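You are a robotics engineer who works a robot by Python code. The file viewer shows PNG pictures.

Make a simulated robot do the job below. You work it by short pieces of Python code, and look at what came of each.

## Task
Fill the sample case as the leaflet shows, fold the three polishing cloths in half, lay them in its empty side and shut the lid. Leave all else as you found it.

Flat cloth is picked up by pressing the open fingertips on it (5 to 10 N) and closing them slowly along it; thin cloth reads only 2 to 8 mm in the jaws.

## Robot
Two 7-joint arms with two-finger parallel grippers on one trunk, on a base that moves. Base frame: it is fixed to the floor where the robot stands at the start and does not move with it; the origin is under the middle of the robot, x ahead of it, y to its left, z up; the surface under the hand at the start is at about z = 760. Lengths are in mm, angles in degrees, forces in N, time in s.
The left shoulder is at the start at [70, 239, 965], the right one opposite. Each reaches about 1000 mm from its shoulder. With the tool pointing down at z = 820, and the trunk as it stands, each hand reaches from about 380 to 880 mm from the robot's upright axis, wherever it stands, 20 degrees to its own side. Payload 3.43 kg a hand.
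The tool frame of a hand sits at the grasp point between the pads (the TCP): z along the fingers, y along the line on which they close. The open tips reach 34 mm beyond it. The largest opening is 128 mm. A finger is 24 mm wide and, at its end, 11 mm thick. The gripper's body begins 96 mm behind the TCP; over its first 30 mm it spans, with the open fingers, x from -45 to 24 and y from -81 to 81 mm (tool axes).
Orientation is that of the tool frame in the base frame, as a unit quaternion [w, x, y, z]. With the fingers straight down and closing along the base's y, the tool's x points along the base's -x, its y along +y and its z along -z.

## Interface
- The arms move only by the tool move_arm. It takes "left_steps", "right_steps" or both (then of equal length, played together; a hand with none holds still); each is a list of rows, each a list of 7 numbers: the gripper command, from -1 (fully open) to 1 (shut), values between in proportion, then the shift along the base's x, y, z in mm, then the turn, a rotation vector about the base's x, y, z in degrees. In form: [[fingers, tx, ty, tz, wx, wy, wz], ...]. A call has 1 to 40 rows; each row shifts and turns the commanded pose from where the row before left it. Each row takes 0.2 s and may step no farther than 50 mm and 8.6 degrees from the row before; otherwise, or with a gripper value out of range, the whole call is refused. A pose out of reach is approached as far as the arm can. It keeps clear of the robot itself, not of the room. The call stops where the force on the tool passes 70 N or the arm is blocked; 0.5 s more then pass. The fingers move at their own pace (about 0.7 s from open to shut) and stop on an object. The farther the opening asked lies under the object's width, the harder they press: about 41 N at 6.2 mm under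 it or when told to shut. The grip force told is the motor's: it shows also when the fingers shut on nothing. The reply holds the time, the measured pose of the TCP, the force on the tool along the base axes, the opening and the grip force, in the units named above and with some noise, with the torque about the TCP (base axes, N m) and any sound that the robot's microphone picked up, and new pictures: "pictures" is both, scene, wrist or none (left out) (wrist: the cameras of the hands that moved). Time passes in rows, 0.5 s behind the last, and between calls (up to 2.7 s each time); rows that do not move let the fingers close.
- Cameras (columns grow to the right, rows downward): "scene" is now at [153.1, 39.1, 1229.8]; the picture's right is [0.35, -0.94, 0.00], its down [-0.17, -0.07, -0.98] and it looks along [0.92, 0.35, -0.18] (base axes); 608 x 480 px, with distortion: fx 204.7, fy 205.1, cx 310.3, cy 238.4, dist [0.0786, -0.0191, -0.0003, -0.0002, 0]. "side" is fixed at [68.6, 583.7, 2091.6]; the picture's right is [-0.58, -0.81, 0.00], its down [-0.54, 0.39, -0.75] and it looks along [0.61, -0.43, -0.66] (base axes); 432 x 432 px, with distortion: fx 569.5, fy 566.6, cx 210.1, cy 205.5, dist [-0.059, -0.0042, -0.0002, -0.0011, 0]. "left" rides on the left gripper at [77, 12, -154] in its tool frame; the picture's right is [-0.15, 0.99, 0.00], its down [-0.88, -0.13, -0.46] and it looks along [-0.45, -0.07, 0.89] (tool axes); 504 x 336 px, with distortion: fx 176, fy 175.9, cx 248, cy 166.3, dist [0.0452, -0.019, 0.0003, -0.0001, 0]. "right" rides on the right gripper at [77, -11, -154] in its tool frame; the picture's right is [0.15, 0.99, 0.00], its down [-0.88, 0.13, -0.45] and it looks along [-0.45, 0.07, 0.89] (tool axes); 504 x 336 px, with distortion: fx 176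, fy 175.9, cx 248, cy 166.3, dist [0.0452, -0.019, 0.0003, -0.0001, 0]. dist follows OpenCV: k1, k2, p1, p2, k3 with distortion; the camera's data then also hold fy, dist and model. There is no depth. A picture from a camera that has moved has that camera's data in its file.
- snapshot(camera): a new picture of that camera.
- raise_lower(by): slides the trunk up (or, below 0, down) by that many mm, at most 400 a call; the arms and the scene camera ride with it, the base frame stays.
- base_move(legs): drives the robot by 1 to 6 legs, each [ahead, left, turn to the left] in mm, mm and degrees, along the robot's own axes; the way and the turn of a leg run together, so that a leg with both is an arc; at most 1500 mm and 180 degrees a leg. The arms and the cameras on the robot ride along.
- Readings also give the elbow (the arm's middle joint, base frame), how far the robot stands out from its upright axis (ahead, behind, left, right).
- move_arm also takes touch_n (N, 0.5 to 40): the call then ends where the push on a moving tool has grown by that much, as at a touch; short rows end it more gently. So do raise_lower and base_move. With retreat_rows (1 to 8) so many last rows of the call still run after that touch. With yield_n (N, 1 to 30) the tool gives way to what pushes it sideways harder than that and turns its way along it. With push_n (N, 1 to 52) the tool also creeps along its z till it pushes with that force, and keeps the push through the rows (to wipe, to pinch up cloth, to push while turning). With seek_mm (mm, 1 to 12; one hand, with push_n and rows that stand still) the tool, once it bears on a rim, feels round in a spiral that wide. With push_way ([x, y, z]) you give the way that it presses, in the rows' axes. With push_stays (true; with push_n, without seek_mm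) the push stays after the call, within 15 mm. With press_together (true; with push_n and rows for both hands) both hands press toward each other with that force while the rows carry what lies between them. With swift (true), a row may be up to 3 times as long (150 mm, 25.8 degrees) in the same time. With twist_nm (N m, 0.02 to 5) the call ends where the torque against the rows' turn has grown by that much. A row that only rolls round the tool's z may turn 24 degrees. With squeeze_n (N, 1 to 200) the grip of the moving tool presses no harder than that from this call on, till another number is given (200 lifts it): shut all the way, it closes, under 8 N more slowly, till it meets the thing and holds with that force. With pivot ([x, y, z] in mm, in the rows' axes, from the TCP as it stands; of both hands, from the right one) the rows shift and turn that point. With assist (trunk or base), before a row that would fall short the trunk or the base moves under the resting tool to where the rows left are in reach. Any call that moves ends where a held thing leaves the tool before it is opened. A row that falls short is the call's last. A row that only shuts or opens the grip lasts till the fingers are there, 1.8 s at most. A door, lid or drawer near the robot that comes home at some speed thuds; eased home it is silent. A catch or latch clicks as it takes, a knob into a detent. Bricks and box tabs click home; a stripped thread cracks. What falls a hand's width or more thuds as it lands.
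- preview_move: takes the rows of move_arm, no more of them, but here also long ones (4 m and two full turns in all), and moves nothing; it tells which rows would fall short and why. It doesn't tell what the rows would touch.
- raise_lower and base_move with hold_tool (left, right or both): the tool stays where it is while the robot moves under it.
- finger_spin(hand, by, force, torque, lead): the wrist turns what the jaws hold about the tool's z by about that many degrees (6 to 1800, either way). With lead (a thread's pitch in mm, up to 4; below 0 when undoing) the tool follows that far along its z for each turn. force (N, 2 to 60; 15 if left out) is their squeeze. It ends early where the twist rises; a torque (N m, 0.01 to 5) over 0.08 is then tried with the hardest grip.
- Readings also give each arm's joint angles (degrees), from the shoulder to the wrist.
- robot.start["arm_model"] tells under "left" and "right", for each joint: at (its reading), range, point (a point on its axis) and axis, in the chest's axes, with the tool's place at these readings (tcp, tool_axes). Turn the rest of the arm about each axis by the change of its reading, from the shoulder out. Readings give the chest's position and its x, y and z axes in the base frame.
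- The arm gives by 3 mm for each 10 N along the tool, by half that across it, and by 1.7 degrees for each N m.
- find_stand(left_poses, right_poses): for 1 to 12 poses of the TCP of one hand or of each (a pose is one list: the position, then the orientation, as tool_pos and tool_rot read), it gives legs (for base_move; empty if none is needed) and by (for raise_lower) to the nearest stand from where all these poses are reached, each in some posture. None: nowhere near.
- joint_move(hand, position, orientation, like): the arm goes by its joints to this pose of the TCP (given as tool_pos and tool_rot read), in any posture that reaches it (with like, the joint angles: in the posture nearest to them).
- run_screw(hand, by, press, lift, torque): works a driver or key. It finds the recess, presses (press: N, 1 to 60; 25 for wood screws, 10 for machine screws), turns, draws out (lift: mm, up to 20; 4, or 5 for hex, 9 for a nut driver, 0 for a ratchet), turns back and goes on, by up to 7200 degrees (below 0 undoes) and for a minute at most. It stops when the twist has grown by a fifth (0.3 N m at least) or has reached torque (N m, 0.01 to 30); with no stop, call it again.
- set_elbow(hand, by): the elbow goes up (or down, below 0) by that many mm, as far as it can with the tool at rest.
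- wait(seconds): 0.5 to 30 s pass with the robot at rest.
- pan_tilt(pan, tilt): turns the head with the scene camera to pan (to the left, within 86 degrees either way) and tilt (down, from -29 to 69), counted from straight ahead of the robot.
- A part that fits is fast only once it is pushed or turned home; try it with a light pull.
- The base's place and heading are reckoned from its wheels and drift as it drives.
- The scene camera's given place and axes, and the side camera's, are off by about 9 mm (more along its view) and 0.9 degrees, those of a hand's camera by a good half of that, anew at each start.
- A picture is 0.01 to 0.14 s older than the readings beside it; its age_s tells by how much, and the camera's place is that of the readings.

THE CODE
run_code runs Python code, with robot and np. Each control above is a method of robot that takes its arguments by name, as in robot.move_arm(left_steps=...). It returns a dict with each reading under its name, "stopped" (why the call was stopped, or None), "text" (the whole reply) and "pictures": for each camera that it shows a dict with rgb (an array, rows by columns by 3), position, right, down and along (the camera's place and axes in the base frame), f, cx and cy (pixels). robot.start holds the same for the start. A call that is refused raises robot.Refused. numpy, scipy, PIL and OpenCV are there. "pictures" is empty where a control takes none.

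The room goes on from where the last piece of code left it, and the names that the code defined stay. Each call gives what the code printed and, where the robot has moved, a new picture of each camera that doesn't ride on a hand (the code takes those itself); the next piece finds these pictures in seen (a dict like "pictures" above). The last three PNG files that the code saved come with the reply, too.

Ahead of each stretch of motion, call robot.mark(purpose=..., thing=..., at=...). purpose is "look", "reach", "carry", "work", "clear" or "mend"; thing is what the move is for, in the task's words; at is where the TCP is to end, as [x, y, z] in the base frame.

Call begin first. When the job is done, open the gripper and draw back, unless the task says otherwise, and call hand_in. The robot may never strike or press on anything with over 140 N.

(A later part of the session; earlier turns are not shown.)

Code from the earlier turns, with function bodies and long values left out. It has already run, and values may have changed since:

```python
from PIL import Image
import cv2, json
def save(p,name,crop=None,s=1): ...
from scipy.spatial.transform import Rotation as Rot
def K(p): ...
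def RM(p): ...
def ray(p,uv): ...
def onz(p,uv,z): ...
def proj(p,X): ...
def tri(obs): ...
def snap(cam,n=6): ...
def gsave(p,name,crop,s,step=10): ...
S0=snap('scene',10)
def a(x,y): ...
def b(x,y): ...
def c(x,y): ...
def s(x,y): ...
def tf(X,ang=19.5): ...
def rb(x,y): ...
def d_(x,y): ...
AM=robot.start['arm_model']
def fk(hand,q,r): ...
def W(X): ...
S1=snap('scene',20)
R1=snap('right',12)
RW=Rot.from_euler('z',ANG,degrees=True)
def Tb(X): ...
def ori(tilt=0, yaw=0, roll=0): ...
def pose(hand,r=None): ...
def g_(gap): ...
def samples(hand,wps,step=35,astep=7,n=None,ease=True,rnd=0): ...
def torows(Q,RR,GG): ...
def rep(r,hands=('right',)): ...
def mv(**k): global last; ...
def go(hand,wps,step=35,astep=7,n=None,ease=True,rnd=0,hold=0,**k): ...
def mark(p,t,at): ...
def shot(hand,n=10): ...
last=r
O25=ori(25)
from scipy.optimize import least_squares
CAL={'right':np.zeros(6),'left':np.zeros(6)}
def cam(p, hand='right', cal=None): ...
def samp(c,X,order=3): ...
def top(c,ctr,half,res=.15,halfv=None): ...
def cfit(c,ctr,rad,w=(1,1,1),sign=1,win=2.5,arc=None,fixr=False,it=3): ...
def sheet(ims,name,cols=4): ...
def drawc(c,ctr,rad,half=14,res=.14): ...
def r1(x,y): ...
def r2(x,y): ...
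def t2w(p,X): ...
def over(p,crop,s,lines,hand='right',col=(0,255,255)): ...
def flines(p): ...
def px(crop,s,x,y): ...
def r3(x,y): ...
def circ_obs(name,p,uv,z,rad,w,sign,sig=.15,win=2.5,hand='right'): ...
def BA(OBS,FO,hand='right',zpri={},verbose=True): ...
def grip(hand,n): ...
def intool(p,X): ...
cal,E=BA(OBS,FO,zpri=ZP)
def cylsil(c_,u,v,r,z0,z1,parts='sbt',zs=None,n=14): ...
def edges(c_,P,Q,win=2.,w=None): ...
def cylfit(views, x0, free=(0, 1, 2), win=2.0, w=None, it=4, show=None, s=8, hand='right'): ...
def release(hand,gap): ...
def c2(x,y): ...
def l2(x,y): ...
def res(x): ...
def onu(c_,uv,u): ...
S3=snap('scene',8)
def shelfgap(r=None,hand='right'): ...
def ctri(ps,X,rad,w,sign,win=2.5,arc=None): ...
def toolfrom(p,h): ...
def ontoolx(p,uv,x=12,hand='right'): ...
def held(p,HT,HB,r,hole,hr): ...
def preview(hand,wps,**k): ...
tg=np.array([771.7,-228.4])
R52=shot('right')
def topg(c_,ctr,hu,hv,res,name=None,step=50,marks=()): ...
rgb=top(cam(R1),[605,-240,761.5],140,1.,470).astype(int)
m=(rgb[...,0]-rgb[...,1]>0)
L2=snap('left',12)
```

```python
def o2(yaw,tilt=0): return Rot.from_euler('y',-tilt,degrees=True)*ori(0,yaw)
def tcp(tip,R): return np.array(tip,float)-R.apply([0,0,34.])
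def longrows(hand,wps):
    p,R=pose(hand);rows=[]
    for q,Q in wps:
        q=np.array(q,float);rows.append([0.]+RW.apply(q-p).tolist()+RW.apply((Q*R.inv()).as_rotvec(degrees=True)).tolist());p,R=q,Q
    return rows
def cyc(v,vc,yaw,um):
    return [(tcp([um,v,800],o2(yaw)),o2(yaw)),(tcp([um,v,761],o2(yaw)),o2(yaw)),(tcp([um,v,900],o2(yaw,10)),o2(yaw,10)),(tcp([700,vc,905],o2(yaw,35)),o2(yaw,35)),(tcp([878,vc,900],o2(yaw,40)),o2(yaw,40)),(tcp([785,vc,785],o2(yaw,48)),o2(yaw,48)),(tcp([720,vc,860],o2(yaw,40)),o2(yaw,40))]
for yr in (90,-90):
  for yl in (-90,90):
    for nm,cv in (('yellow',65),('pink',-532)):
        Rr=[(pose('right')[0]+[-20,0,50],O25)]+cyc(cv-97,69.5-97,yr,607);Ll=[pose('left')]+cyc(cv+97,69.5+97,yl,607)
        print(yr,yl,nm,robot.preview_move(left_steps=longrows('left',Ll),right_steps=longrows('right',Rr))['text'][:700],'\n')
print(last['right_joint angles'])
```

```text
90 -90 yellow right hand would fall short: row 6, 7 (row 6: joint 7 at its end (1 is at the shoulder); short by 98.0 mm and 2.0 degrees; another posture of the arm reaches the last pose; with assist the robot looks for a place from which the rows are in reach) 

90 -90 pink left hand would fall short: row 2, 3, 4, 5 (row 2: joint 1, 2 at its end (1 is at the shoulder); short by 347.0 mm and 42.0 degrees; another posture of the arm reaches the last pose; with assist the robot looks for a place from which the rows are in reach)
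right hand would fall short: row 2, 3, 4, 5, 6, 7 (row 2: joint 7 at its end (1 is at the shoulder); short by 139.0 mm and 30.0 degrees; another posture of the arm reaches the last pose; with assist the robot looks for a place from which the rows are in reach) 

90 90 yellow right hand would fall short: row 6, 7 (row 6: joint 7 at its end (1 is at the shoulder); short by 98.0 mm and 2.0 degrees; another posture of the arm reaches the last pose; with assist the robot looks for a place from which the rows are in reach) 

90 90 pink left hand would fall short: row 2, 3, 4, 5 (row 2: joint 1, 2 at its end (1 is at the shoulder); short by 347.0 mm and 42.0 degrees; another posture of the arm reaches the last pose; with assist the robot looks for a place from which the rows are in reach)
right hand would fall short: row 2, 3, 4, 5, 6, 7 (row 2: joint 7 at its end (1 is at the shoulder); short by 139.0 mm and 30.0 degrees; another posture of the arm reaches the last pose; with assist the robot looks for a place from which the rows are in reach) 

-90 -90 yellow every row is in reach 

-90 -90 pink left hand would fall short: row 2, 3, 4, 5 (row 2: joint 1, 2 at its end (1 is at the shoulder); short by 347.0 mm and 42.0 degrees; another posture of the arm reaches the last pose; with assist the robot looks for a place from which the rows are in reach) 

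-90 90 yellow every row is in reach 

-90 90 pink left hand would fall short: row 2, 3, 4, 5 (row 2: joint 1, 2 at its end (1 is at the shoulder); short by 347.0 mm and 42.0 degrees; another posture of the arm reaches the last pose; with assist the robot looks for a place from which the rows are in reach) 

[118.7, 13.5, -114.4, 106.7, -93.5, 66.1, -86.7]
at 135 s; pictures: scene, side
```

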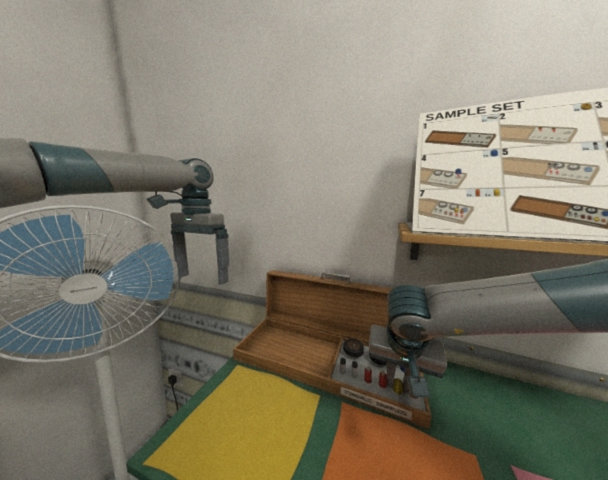

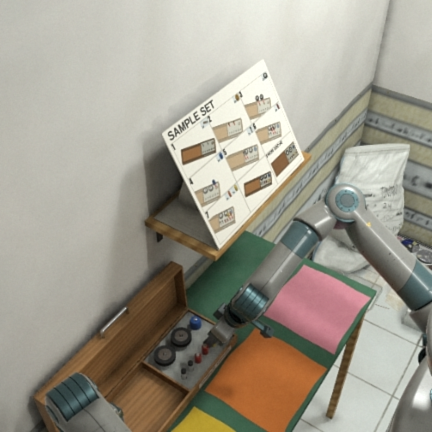

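```python
for nm,cv in (('orange',-233),):
    Rr=[(pose('right')[0]+[-20,0,50],O25)]+cyc(cv-97,69.5-97,-90,607);Ll=[pose('left')]+cyc(cv+97,69.5+97,-90,607)
    print(nm,robot.preview_move(left_steps=longrows('left',Ll),right_steps=longrows('right',Rr))['text'][:900],'\n')
def P7(p,R):
    q=(RW*R).as_quat();return W(p).tolist()+[q[3],q[0],q[1],q[2]]
def ik(hand,p,R,q0,r=None,wq=.02):
    r=r or last;lo,hi=np.array(AM[hand]['range']).T
    def res(q):
        P,TA=fk(hand,q,r);return np.r_[(Tb(P[7])-p),4*(RW.inv()*Rot.from_matrix(TA)*R.inv()).as_rotvec(degrees=True),wq*(q-q0)]
    f=least_squares(res,np.clip(q0,lo+4,hi-4),bounds=(lo+3,hi-3));return f.x,np.linalg.norm(f.fun[:6]),Tb(fk(hand,f.x,r)[0][3])
qL=np.array(last['left_joint angles'])
for q0 in (qL,np.array([120,30,-110,100,90,-80,0.]),np.array([120,30,-110,100,-90,80,0.]),np.array([120,30,110,100,90,-80,0.])):
    print('seed',q0)
    q=q0
    for p,R in cyc(162,166.5,-90,607)[1:6:3]+cyc(-136,166.5,-90,607)[1:2]+cyc(-435,166.5,-90,607)[1:3]:
        q,e,el=ik('left',p,R,q);print(p.round(),q.round(),round(e,1),el.round())
print(robot.find_stand(left_poses=[P7(*x) for x in cyc(-435,166.5,-90,607)],right_poses=[P7(*x) for x in cyc(-629,-27.5,-90,607)]))
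```

```text
orange left hand would fall short: row 2, 3, 4 (row 2: joint 1, 2 at its end (1 is at the shoulder); short by 23.0 mm and 4.0 degrees; another posture of the arm reaches the last pose; with assist the robot looks for a place from which the rows are in reach) 

seed [-22.7 132.8  28.3  80.5 128.6 -94.8  11.4]
[607. 162. 795.] [-36. 118.  32. 124. 105. -72. -42.] 0.0 [ 366.  379. 1126.]
[856. 166. 926.] [-41. 127.  42. 103.  86. -49. -40.] 0.0 [ 417.  337. 1159.]
[ 607. -136.  795.] [-63. 144.  70. 129. 104. -68.  -3.] 35.4 [ 548.  237. 1121.]
[ 607. -435.  795.] [-63. 144.  71. 132. 100. -39.   3.] 258.0 [ 548.  236. 1122.]
[ 601. -435.  933.] [-63. 144.  87. 130. 101. -49.   5.] 241.1 [ 545.  235. 1131.]
seed [ 120.   30. -110.  100.   90.  -80.    0.]
[607. 162. 795.] [ 120.   71. -114.  124.  100.  -88.  -39.] 0.0 [ 371.  404. 1038.]
[856. 166. 926.] [ 119.   60. -108.  103.   77.  -65.  -43.] 0.0 [ 432.  365. 1075.]
[ 607. -136.  795.] [ 116.   28. -110.  125.  106.  -72.   -0.] 0.0 [ 574.  186. 1129.]
[ 607. -435.  795.] [ 112.  -11. -103.   89.  112.  -74.    5.] 0.0 [ 605. -107. 1113.]
[ 601. -435.  933.] [125. -10. -95.  89. 116. -81.   6.] 0.0 [ 559.  -99. 1205.]
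seed [ 120.   30. -110.  100.  -90.   80.    0.]
[607. 162. 795.] [ 127.   70. -123.  124.  -79.   85.  141.] 0.0 [ 369.  401. 1056.]
[856. 166. 926.] [ 125.   59. -116.  104. -101.   61.  138.] 0.0 [ 428.  361. 1095.]
[ 607. -136.  795.] [ 135.   17. -134.  125.  -61.   48.  169.] 0.0 [ 529.  115. 1243.]
[ 607. -435.  795.] [ 130.  -19. -123.   89.  -40.   54.  169.] 0.0 [ 531. -157. 1209.]
[ 601. -435.  933.] [ 146.  -16. -117.   89.  -37.   61.  169.] 0.0 [ 459. -137. 1291.]
seed [120.  30. 110. 100.  90. -80.   0.]
[607. 162. 795.] [142.  -8. 144. 124.  49.  37.  22.] 0.0 [ 502.  -35. 1286.]
[856. 166. 926.] [142.  -9. 144. 103.  88.  37.   2.] 0.0 [ 501.  -36. 1286.]
[ 607. -136.  795.] [137. -20. 144. 129.  73.  69.   9.] 168.6 [ 518. -119. 1246.]
[ 607. -435.  795.] [129. -20. 144. 141.  87.  92. -12.] 405.7 [ 554. -119. 1203.]
[ 601. -435.  933.] [150. -20. 144. 141.  79.  91.  -2.] 404.1 [ 444. -119. 1308.]
{'stopped': None, 'text': 'legs: [[75.0, 0.0, 0.0]]\nby: 300.0', 'legs': [[75.0, 0.0, 0.0]], 'by': 300.0, 'pictures': {}}
at 135 s; pictures: scene, side
```

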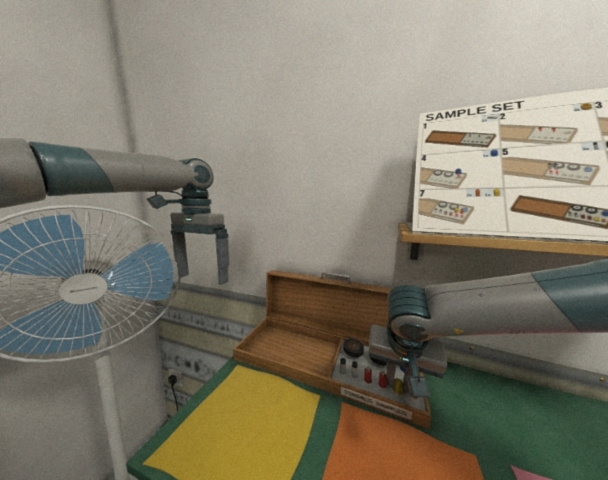

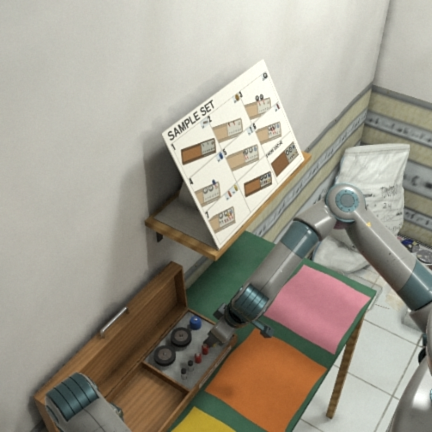

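```python
c_=cam(R1);foot=onz(c_,(360,37.5),0);print(foot,onz(c_,(438,52),0))
for uv in [(400,22),(465,3),(503,2)]:
    d=ray(c_,uv)[0];o=c_['position'];t=((foot-o)[:2]@d[:2])/(d[:2]@d[:2]);print(uv,(o+t*d).round())
OL=o2(-90);pL=tcp([607,162,800],OL)
for seed in ([135,50,-120,124,100,-85,-25],[150,45,-135,120,110,-90,-20]):
    q1,e,el=ik('left',pL,OL,np.array(seed,float));print('goal',q1.round(),e,el.round())
    for t in np.linspace(0,1,7):
        P,TA=fk('left',qL+(q1-qL)*t,last);P=Tb(P);print(round(t,2),'elb',P[3].round(),'wr',P[5].round(),'tcp',P[7].round())
# fan rim from two head pictures
for a0,a1 in [((161,290),(181,275)),((60,208),(85,206)),((60,398),(75,361))]:
    print(tri([(cam(S0,'s0'),a0),(cam(S1,'scene'),a1)]))
```

```text
[304.81394925 373.83233403   0.        ] [299.00802134 866.87143577   0.        ]
(400, 22) [297. 370. 305.]
(465, 3) [299. 371. 579.]
(503, 2) [311. 377. 705.]
goal [ 133.   68. -124.  123.  106.  -88.  -40.] 0.0031988773589735602 [ 364.  398. 1076.]
0.0 elb [ 361.  313. 1234.] wr [ 693.  273. 1283.] tcp [ 694.  273. 1047.]
0.17 elb [ 238.  371. 1196.] wr [ 570.  402. 1254.] tcp [ 583.  391. 1019.]
0.33 elb [ 174.  412. 1107.] wr [ 505.  465. 1155.] tcp [524. 419. 924.]
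0.5 elb [ 185.  434. 1016.] wr [ 521.  445. 1056.] tcp [534. 365. 834.]
0.67 elb [251. 437. 970.] wr [ 577.  360. 1013.] tcp [576. 272. 795.]
0.83 elb [326. 424. 993.] wr [ 614.  250. 1030.] tcp [604. 190. 802.]
1.0 elb [ 364.  398. 1076.] wr [ 607.  162. 1070.] tcp [607. 162. 834.]
goal [ 143.   65. -138.  123.  108.  -81.  -42.] 0.003911851737460555 [ 359.  387. 1113.]
0.0 elb [ 361.  313. 1234.] wr [ 693.  273. 1283.] tcp [ 694.  273. 1047.]
0.17 elb [ 231.  374. 1192.] wr [ 562.  413. 1248.] tcp [ 580.  398. 1013.]
0.33 elb [ 170.  416. 1094.] wr [ 501.  475. 1135.] tcp [526. 419. 907.]
0.5 elb [ 193.  436. 1002.] wr [ 530.  443. 1031.] tcp [549. 350. 815.]
0.67 elb [269. 435. 968.] wr [593. 344. 997.] tcp [594. 244. 784.]
0.83 elb [ 342.  418. 1013.] wr [ 625.  233. 1024.] tcp [615. 168. 798.]
1.0 elb [ 359.  387. 1113.] wr [ 607.  162. 1070.] tcp [607. 162. 834.]
(array([788.8, 480.8, 946.8]), [[0.2, -4.9], [-0.7, 4.5]])
(array([ 610.3,  524.7, 1199. ]), [[-0.2, -1.0], [0.1, 0.8]])
(array([532.9, 507.5, 824.4]), [[0.5, -4.6], [-1.3, 3.9]])
at 135 s; pictures: none, as the robot has not moved
```

```python
def go2(wl,wr,step=35,astep=7,n=None,ease=True,rnd=0,hold=0,dry=False,**k):
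    if n is None: n=max(len(samples('left',wl,step,astep,None,ease)[0]),len(samples('right',wr,step,astep,None,ease)[0]))-1
    L=torows(*samples('left',wl,step,astep,n,ease,rnd));Rr=torows(*samples('right',wr,step,astep,n,ease,rnd))
    L+=[[L[-1][0],0,0,0,0,0,0]]*hold;Rr+=[[Rr[-1][0],0,0,0,0,0,0]]*hold
    if dry: print(n,robot.preview_move(left_steps=L,right_steps=Rr)['text']);return
    return mv(left_steps=L,right_steps=Rr,**k)
OC=o2(-90)
mark('clear','yellow peg',[760,-228.5,866])
release('right',25.5)
wl=[([697,270,1040],None,128),([620,175,900],o2(-75),64),([607,162,835],OC,56)]
wr=[([761,-228.5,868],O25,25.5),([640,-70,880],ori(5,-70),50),([603,-32,835],OC,56)]
go2(wl,wr,dry=True)
mark('reach','yellow polishing cloth',[603,-32,795])
go2(wl,wr,step=35,rnd=1)
R53=shot('right');L53=shot('left')
gsave(R53,'a.png',(0,0,504,260),2.5,step=20);gsave(L53,'b.png',(0,0,504,260),2.5,step=20)
```

```text
right pos [ 772.  -227.9  823.7] yaw,roll,tilt [ 0.  -0.3 24.9] F [ 1.6 -1.   0.9] M [0.16 0.34 0.04] gap 26.0 0.1 elb [ 598. -537. 1158.]
{'stopped': None, 'clock': 135.2, "right joints allow a turn about the tool's z of": [260.0, -80.0], 'chest position': [220.3, -165.0, 965.6]}
17 every row is in reach
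left pos [606.1 161.  836.6] yaw,roll,tilt [-90.   -0.1   0.1] F [ 0.3  0.2 -0.4] M [-0.05  0.05  0.  ] gap 55.9 0.1 elb [ 354.  381. 1133.]
right pos [602.3 -32.7 834.7] yaw,roll,tilt [-90.3   0.1   0.2] F [0.5 0.3 0.4] M [-0.06  0.1   0.  ] gap 55.6 0.0 elb [ 566. -350. 1190.]
{'stopped': None, 'clock': 139.9, "left joints allow a turn about the tool's z of": [130.0, -230.0], "right joints allow a turn about the tool's z of": [60.0, -180.0], 'chest position': [219.6, -164.5, 965.1]}
at 140 s; pictures: scene, side, a.png, b.png
```

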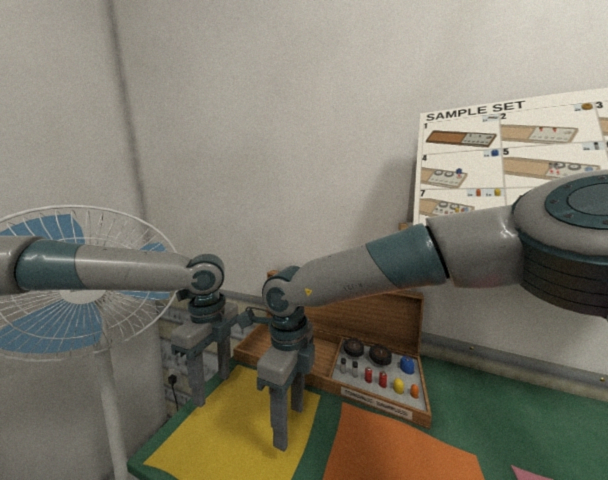

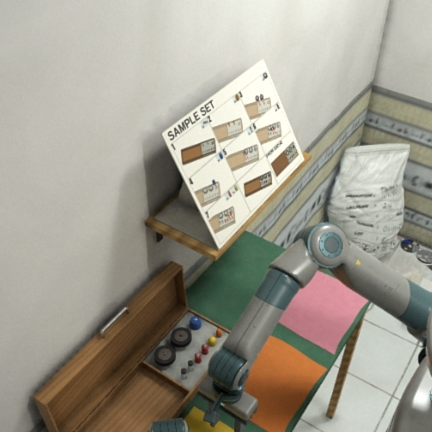

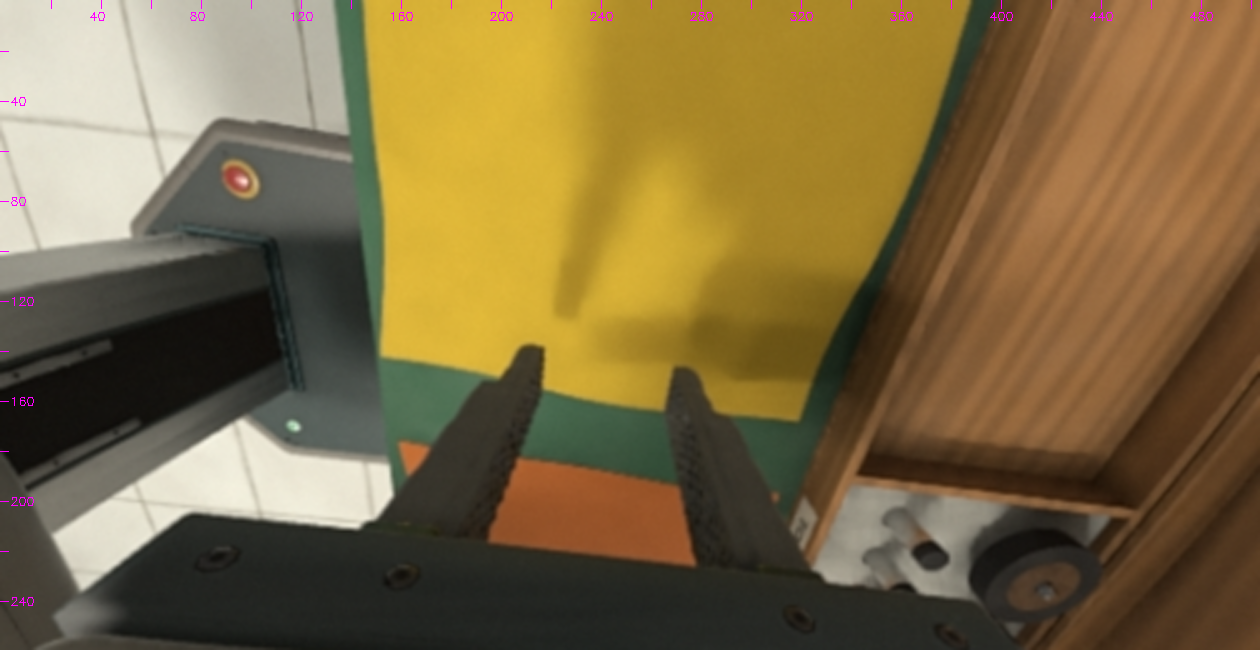

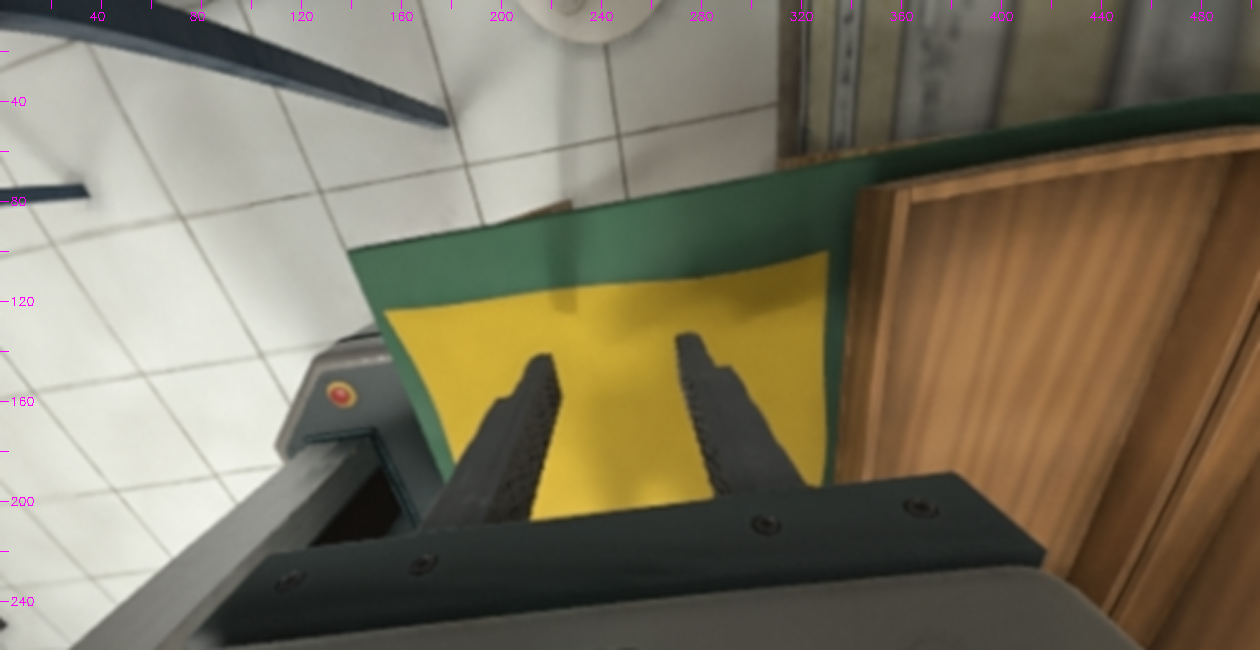

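```python
def q25(x,y): return np.array([(x+.5)/2.5-.5,(y+.5)/2.5-.5])
def q28(x,y): return np.array([(x+.5)/2.8-.5,(y+.5)/2.8-.5])
def rb4(x,y): return np.array([252+(x+.5)/4-.5,(y+.5)/4-.5])
YC=dict(nl=onz(cam(R1),rb4(726,228),761.5),nr=onz(cam(R1),rb4(333,146),761.5),fl=onz(cam(R1),rb4(528,584),761.5),fr=onz(cam(R1),rb4(206,533),761.5))
print({k:v.round(1) for k,v in YC.items()})
print(onz(cam(R53),[q25(381,357),q25(800,420)],761.5).round(1))
KO=[(L53,YC['nl'],q25(384,310)),(L53,YC['fl'],q25(829,250)),(L2,YC['nr'],q28(187,61)),(L2,YC['fl'],q28(604,344)),(L2,YC['fr'],q28(337,380)),(L2,E['o_fl'],q28(287,393)),(L2,E['o_fr'],q28(44,425)),(L2,np.array([853.8,-114,812]),q28(320,535)),(L2,np.array([854.3,-186,812]),q28(245,545))]
FL=[(L2,(12,-1),q28(534,407)),(L2,(-12,-1),q28(549,455)),(L2,(12,1),q28(846,360)),(L2,(-12,1),q28(846,408)),(L53,(12,-1),q25(552,353)),(L53,(-12,-1),q25(563,398)),(L53,(12,1),q25(675,335))]
def res(x): return np.r_[np.ravel([(proj(cam(p,'left',x),X)-uv)/.6 for p,X,uv in KO]),np.ravel([(proj(cam(p,'left',x),t2w(p,[f[0],f[1]*(p['gap']/2+1),34]))-uv)/.6 for p,f,uv in FL]),x[:3]/.6,x[3:]/5]
f=least_squares(res,np.zeros(6),loss='soft_l1');print(f.x.round(2),f.cost,f.fun.round(1));CAL['left']=f.x
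a_=topg(cam(L53,'left'),[605,65,761.5],140,150,.5,marks=[[YC[k][:2] for k in('nl','nr','fr','fl')],[(607,162)]]);b_=topg(cam(R53),[605,65,761.5],140,150,.5,marks=[[YC[k][:2] for k in('nl','nr','fr','fl')],[(603,-32)]]);sheet([a_,b_],'a.png')
```

```text
{'nl': array([488.2, 194.1, 761.5]), 'nr': array([485.8, -54.8, 761.5]), 'fl': array([718.7, 190. , 761.5]), 'fr': array([716.4, -58.2, 761.5])}
[[486.1 -54.4 761.5]
 [717.9 -58.1 761.5]]
[ 0.86  0.03 -0.05  1.59  4.92 -6.71] 18.691150875811676 [ 4.2  0.9  0.8  1.8 -1.1  1.1  0.2 -0.8  0.6 -1.4  0.6 -1.6 -0.3 -0.3
 -1.4  2.2  0.8  2.  -0.7 -1.9  0.1 -0.4 -0.1 -0.7 -0.1  3.6 -0.4 -0.5
 -0.5  0.2  0.2 -0.3  1.4  0.  -0.1  0.3  1.  -1.3]
at 140 s; pictures: a.png
```

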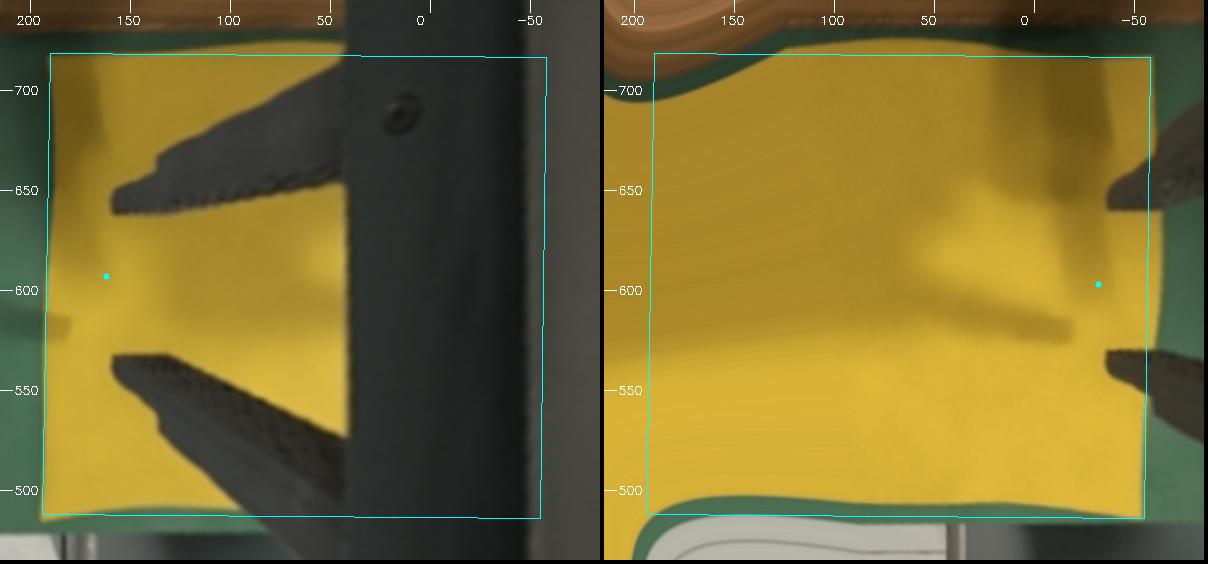

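```python
go2([([605,162,798.5],OC,56)],[([603,-32,798.5],OC,56)],step=14)
g=g_(56)
mv(left_steps=[[g,0,0,0,0,0,0]]*5,right_steps=[[g,0,0,0,0,0,0]]*5,push_n=7,squeeze_n=20)
print(last['text'])
```

```text
left pos [604.9 162.2 798. ] yaw,roll,tilt [-90.   -0.2  -0. ] F [0.4 0.1 0. ] M [-0.02  0.08  0.02] gap 55.9 0.1 elb [ 363.  383. 1121.]
right pos [603.7 -31.6 798.7] yaw,roll,tilt [-89.8  -0.1   0.4] F [-0.1  0.4  0.6] M [-0.07 -0.01  0.01] gap 55.6 0.0 elb [ 575. -342. 1171.]
{'stopped': None, 'clock': 141.3, "left joints allow a turn about the tool's z of": [130.0, -230.0], "right joints allow a turn about the tool's z of": [60.0, -180.0], 'chest position': [219.7, -164.4, 965.1]}
left pos [605.1 161.7 795.7] yaw,roll,tilt [-89.9   0.   -0.2] F [-0.4  0.3  8.5] M [-0.08  0.03  0.04] gap 55.9 0.0 elb [ 364.  383. 1121.]
right pos [603.5 -31.4 795. ] yaw,roll,tilt [-89.8  -0.    0.2] F [-0.3  1.3  8.4] M [0.02 0.02 0.01] gap 55.6 0.1 elb [ 576. -342. 1168.]
{'stopped': None, 'clock': 142.5, "left joints allow a turn about the tool's z of": [130.0, -230.0], "right joints allow a turn about the tool's z of": [60.0, -180.0], 'chest position': [218.8, -165.4, 965.4]}
clock: 142.5
left_tool_pos: [516.4, 354.4, 795.7]
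left_tool_rot: [-0.001, 0.576, 0.817, 0.001]
left_ft_force: [-0.5, 0.1, 8.5]
left_mean force: [-0.07, 0.51, 4.49]
left_moment: [-0.08, 0.0, 0.04]
left_finger_gap: 55.9
left_finger_force: 0.0
left_joint angles: [-36.0, 117.1, 33.9, 125.1, 105.0, -73.6, -41.4]
left_elbow: [215.0, 482.0, 1121.0]
right_tool_pos: [579.4, 171.9, 795.0]
right_tool_rot: [0.001, 0.576, 0.818, -0.001]
right_ft_force: [-0.7, 1.1, 8.4]
right_mean force: [-0.19, 0.9, 3.89]
right_moment: [0.01, 0.02, 0.01]
right_finger_gap: 55.6
right_finger_force: 0.1
right_joint angles: [121.3, -13.3, -112.6, 91.4, -56.5, 63.3, 0.2]
right_elbow: [657.0, -130.0, 1168.0]
left joints allow a turn about the tool's z of: [130.0, -230.0]
right joints allow a turn about the tool's z of: [60.0, -180.0]
trunk travel left (down, up): [-446.0, 494.0]
robot x, y, heading: [219.0, -166.0, 19.4]
stands out: [520.0, 300.0, 700.0, 310.0]
chest position: [218.8, -165.4, 965.4]
chest axes: [[0.9419, 0.3359, -0.0022], [-0.3359, 0.9419, -0.0018], [0.0014, 0.0024, 1.0]]
head pan, tilt: [20.6, 10.4]
at 143 s; pictures: scene, side
```

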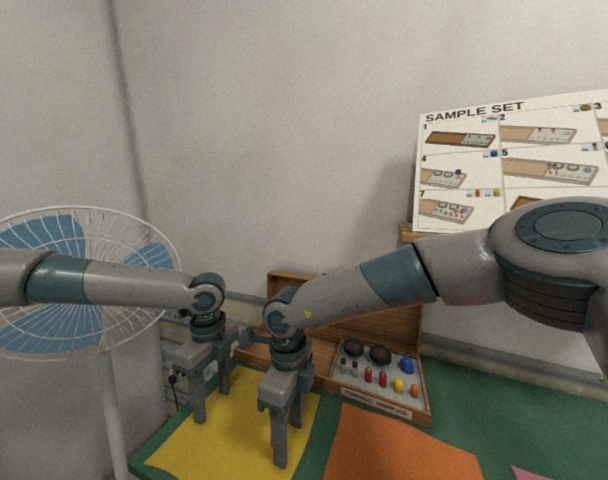

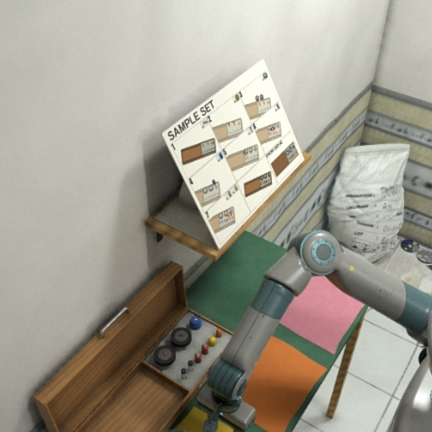

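```python
mark('work','yellow polishing cloth',[603,-32,795])
rows=[[g_(x),0,0,0,0,0,0] for x in (50,44,38,32,26,20,14,7,0,0,0)]
mv(left_steps=rows,right_steps=rows,push_n=7,squeeze_n=20)
R54=shot('right');L54=shot('left')
gsave(R54,'a.png',(100,0,420,230),3.5,step=20);gsave(L54,'b.png',(100,40,420,230),3.5,step=20)
```

```text
left pos [604.9 162.  795.9] yaw,roll,tilt [-90.1   0.   -0. ] F [ 0.1 -0.   1.4] M [-0.14 -0.01  0.  ] gap 19.2 0.9 elb [ 362.  383. 1120.]
right pos [603.5 -31.1 795.3] yaw,roll,tilt [-90.   -0.1   0.4] F [0.2 0.5 1. ] M [-0.12  0.04  0.  ] gap 18.7 0.3 elb [ 575. -341. 1168.]
{'stopped': 'stopped in row 6 (left hand): the held thing left the tool; the commanded pose is now the measured one', 'clock': 146.2, "left joints allow a turn about the tool's z of": [130.0, -230.0], "right joints allow a turn about the tool's z of": [60.0, -180.0], 'chest position': [219.6, -164.7, 964.9], 'stopped in row 6 (left hand)': 'the held thing left the tool; the commanded pose is now the measured one'}
at 146 s; pictures: scene, side, a.png, b.png
```

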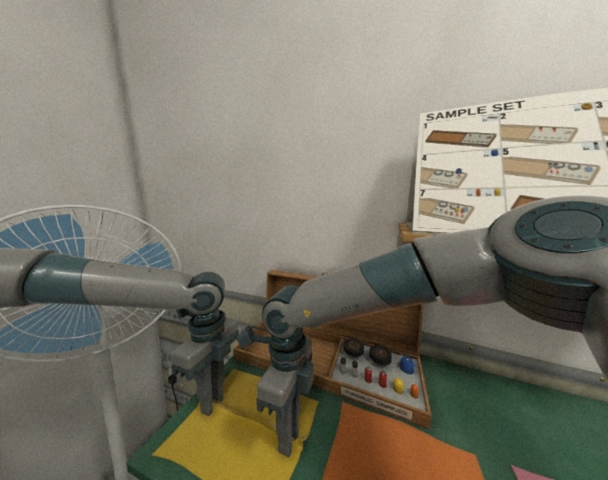

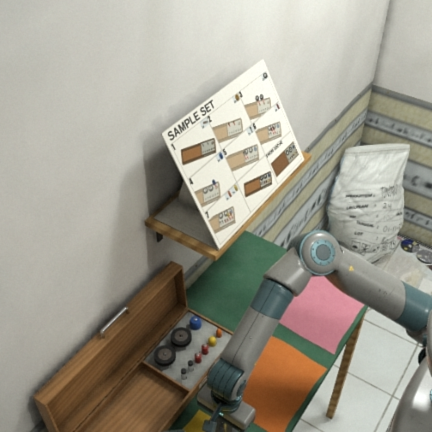

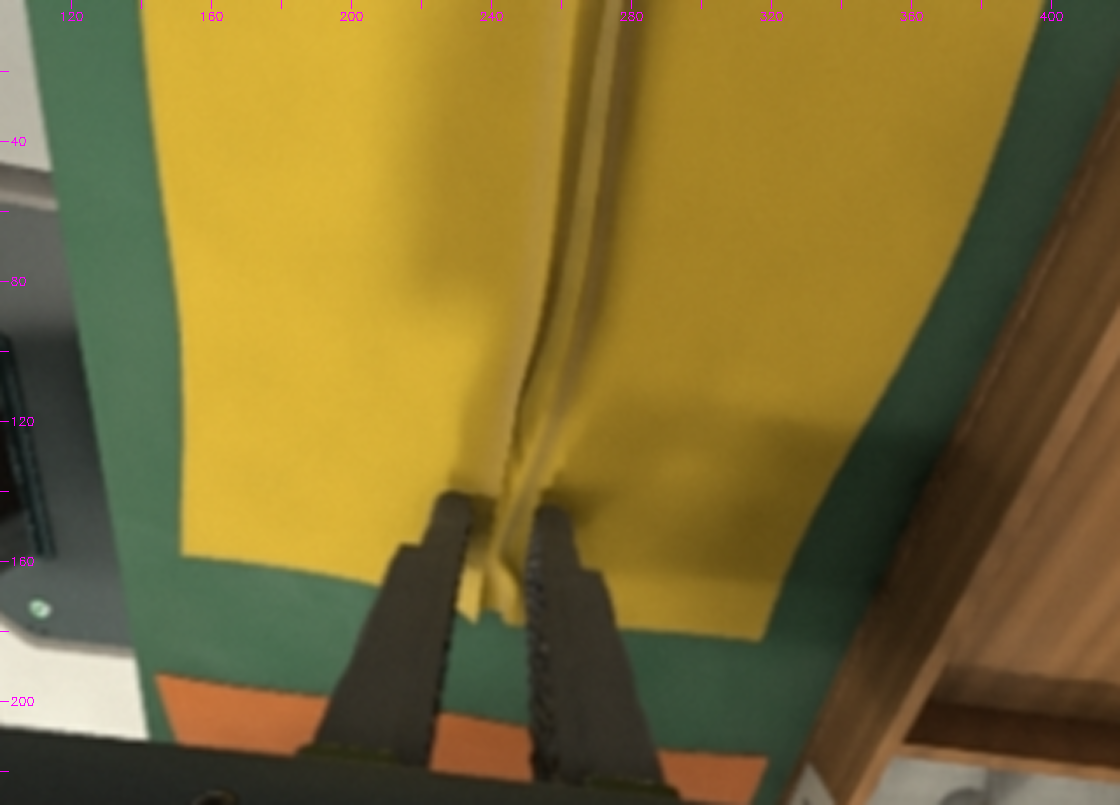

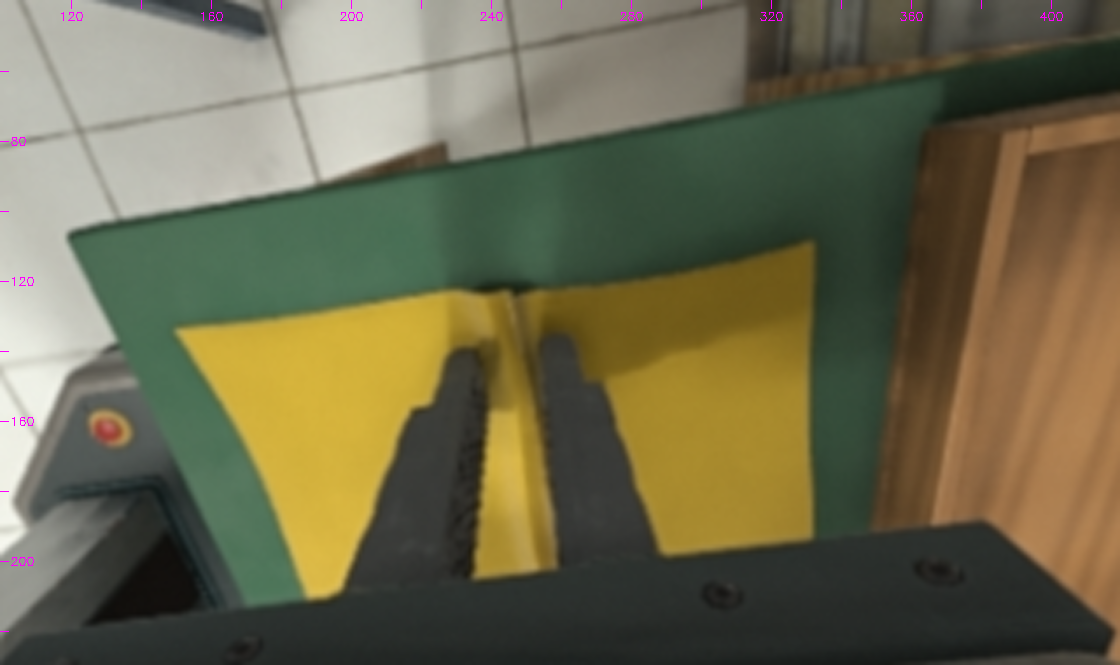

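```python
rows=[[g_(20),0,0,0,0,0,0]]*3+[[1,0,0,0,0,0,0]]*2
mv(left_steps=rows,right_steps=rows,push_n=6,squeeze_n=20)
R55=shot('right');L55=shot('left')
gsave(R55,'a.png',(100,0,420,230),3.5,step=20);gsave(L55,'b.png',(100,40,420,230),3.5,step=20)
```

```text
left pos [604.6 161.6 795.7] yaw,roll,tilt [-90.2   0.2  -0.1] F [-0.1 -0.2  5.5] M [-0.12  0.02  0.01] gap 3.1 21.4 elb [ 363.  383. 1121.]
right pos [603.4 -31.3 795.1] yaw,roll,tilt [-90.   -0.1   0.3] F [0.  1.6 4.9] M [-0.11  0.09  0.02] gap 3.4 19.7 elb [ 576. -341. 1168.]
{'stopped': None, 'clock': 148.3, "left joints allow a turn about the tool's z of": [130.0, -230.0], "right joints allow a turn about the tool's z of": [60.0, -180.0], 'chest position': [219.1, -165.1, 965.2]}
at 148 s; pictures: scene, side, a.png, b.png
```

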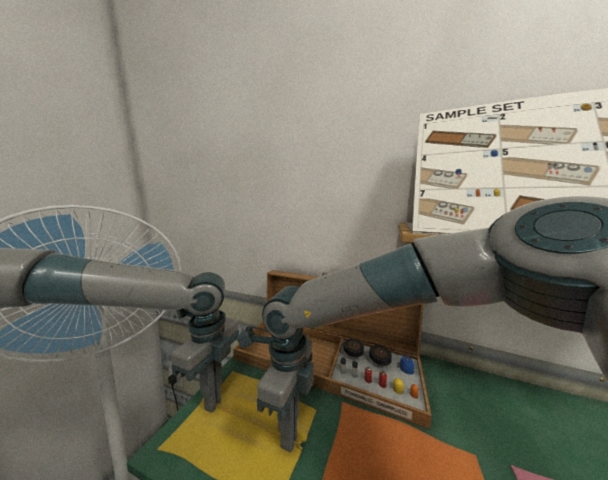

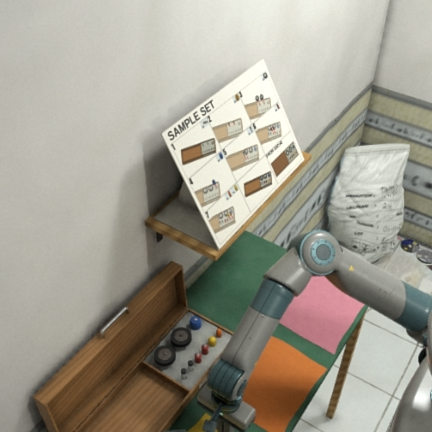

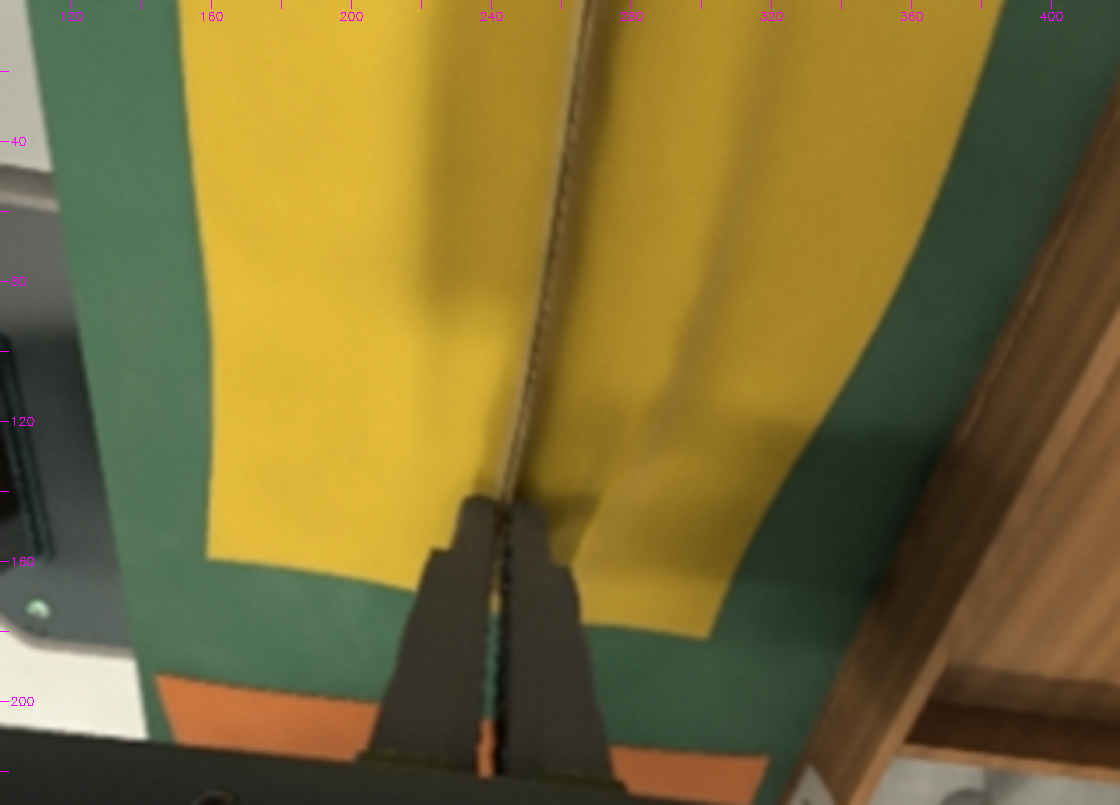

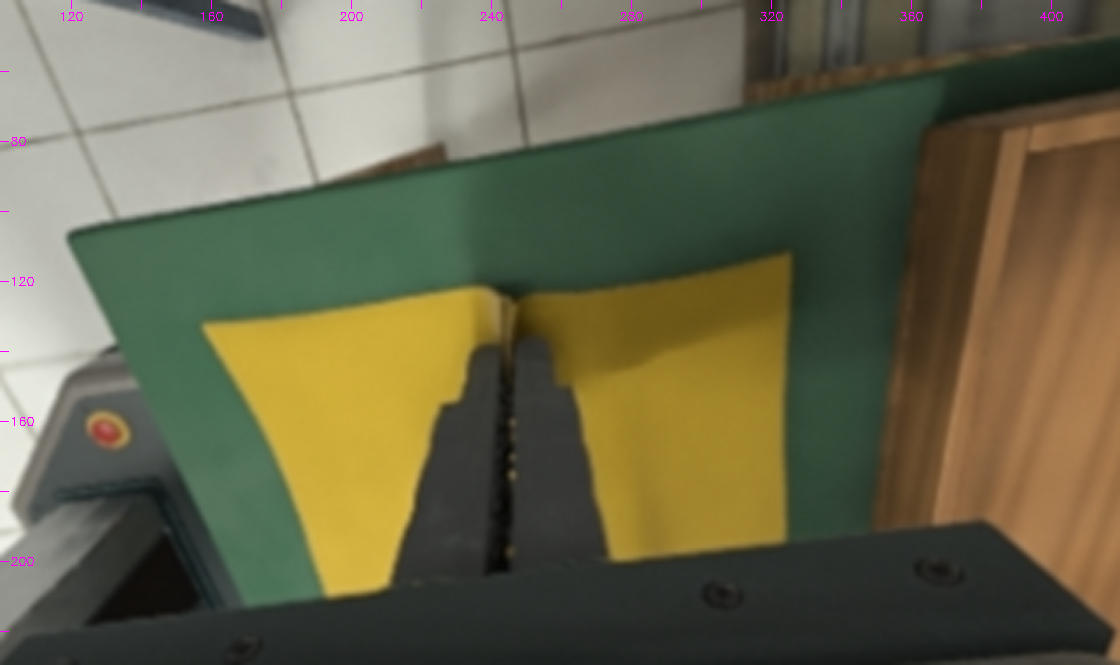

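```python
def both(path,vl,vr,gap=None,du=(0,0)):
    wl=[];wr=[]
    for q in path:
        u,dv,z,t=q[:4];gp=q[4] if len(q)>4 else gap;R=o2(-90,t)
        wl.append((tcp([u+du[0],vl+dv,z],R),R,gp));wr.append((tcp([u+du[1],vr+dv,z],R),R,gp))
    return wl,wr
def tips():
    return [(pose(h)[0]+pose(h)[1].apply([0,0,34])).round(1) for h in('left','right')]
mark('work','yellow polishing cloth',tcp([640,-28,900],o2(-90,20)))
go2(*both([(604,0,800,0),(606,1,860,5),(640,3,900,20)],161.7,-31.3,du=(.7,-.7)),step=22,rnd=1)
R56=shot('right');L56=shot('left');S4=snap('scene',6)
gsave(R56,'a.png',(100,0,420,230),3.5,step=20);gsave(L56,'b.png',(100,40,420,230),3.5,step=20);gsave(S4,'c.png',(150,300,400,480),4.5,step=20)
```

```text
left pos [629.4 164.8 929.7] yaw,roll,tilt [-89.9  19.9   0.1] F [ 0.4 -1.4 -1.9] M [ 0.11 -0.03  0.04] gap 3.1 21.7 elb [ 302.  396. 1132.]
right pos [628.3 -27.8 929.3] yaw,roll,tilt [-89.8  19.9  -0.1] F [ 0.3 -0.   0.3] M [0.12 0.1  0.01] gap 3.4 19.5 elb [ 501. -347. 1266.]
{'stopped': None, 'clock': 150.7, "left joints allow a turn about the tool's z of": [130.0, -230.0], "right joints allow a turn about the tool's z of": [40.0, -180.0], 'chest position': [219.2, -164.6, 965.1]}
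at 152 s; pictures: scene, side, a.png, b.png, c.png
```

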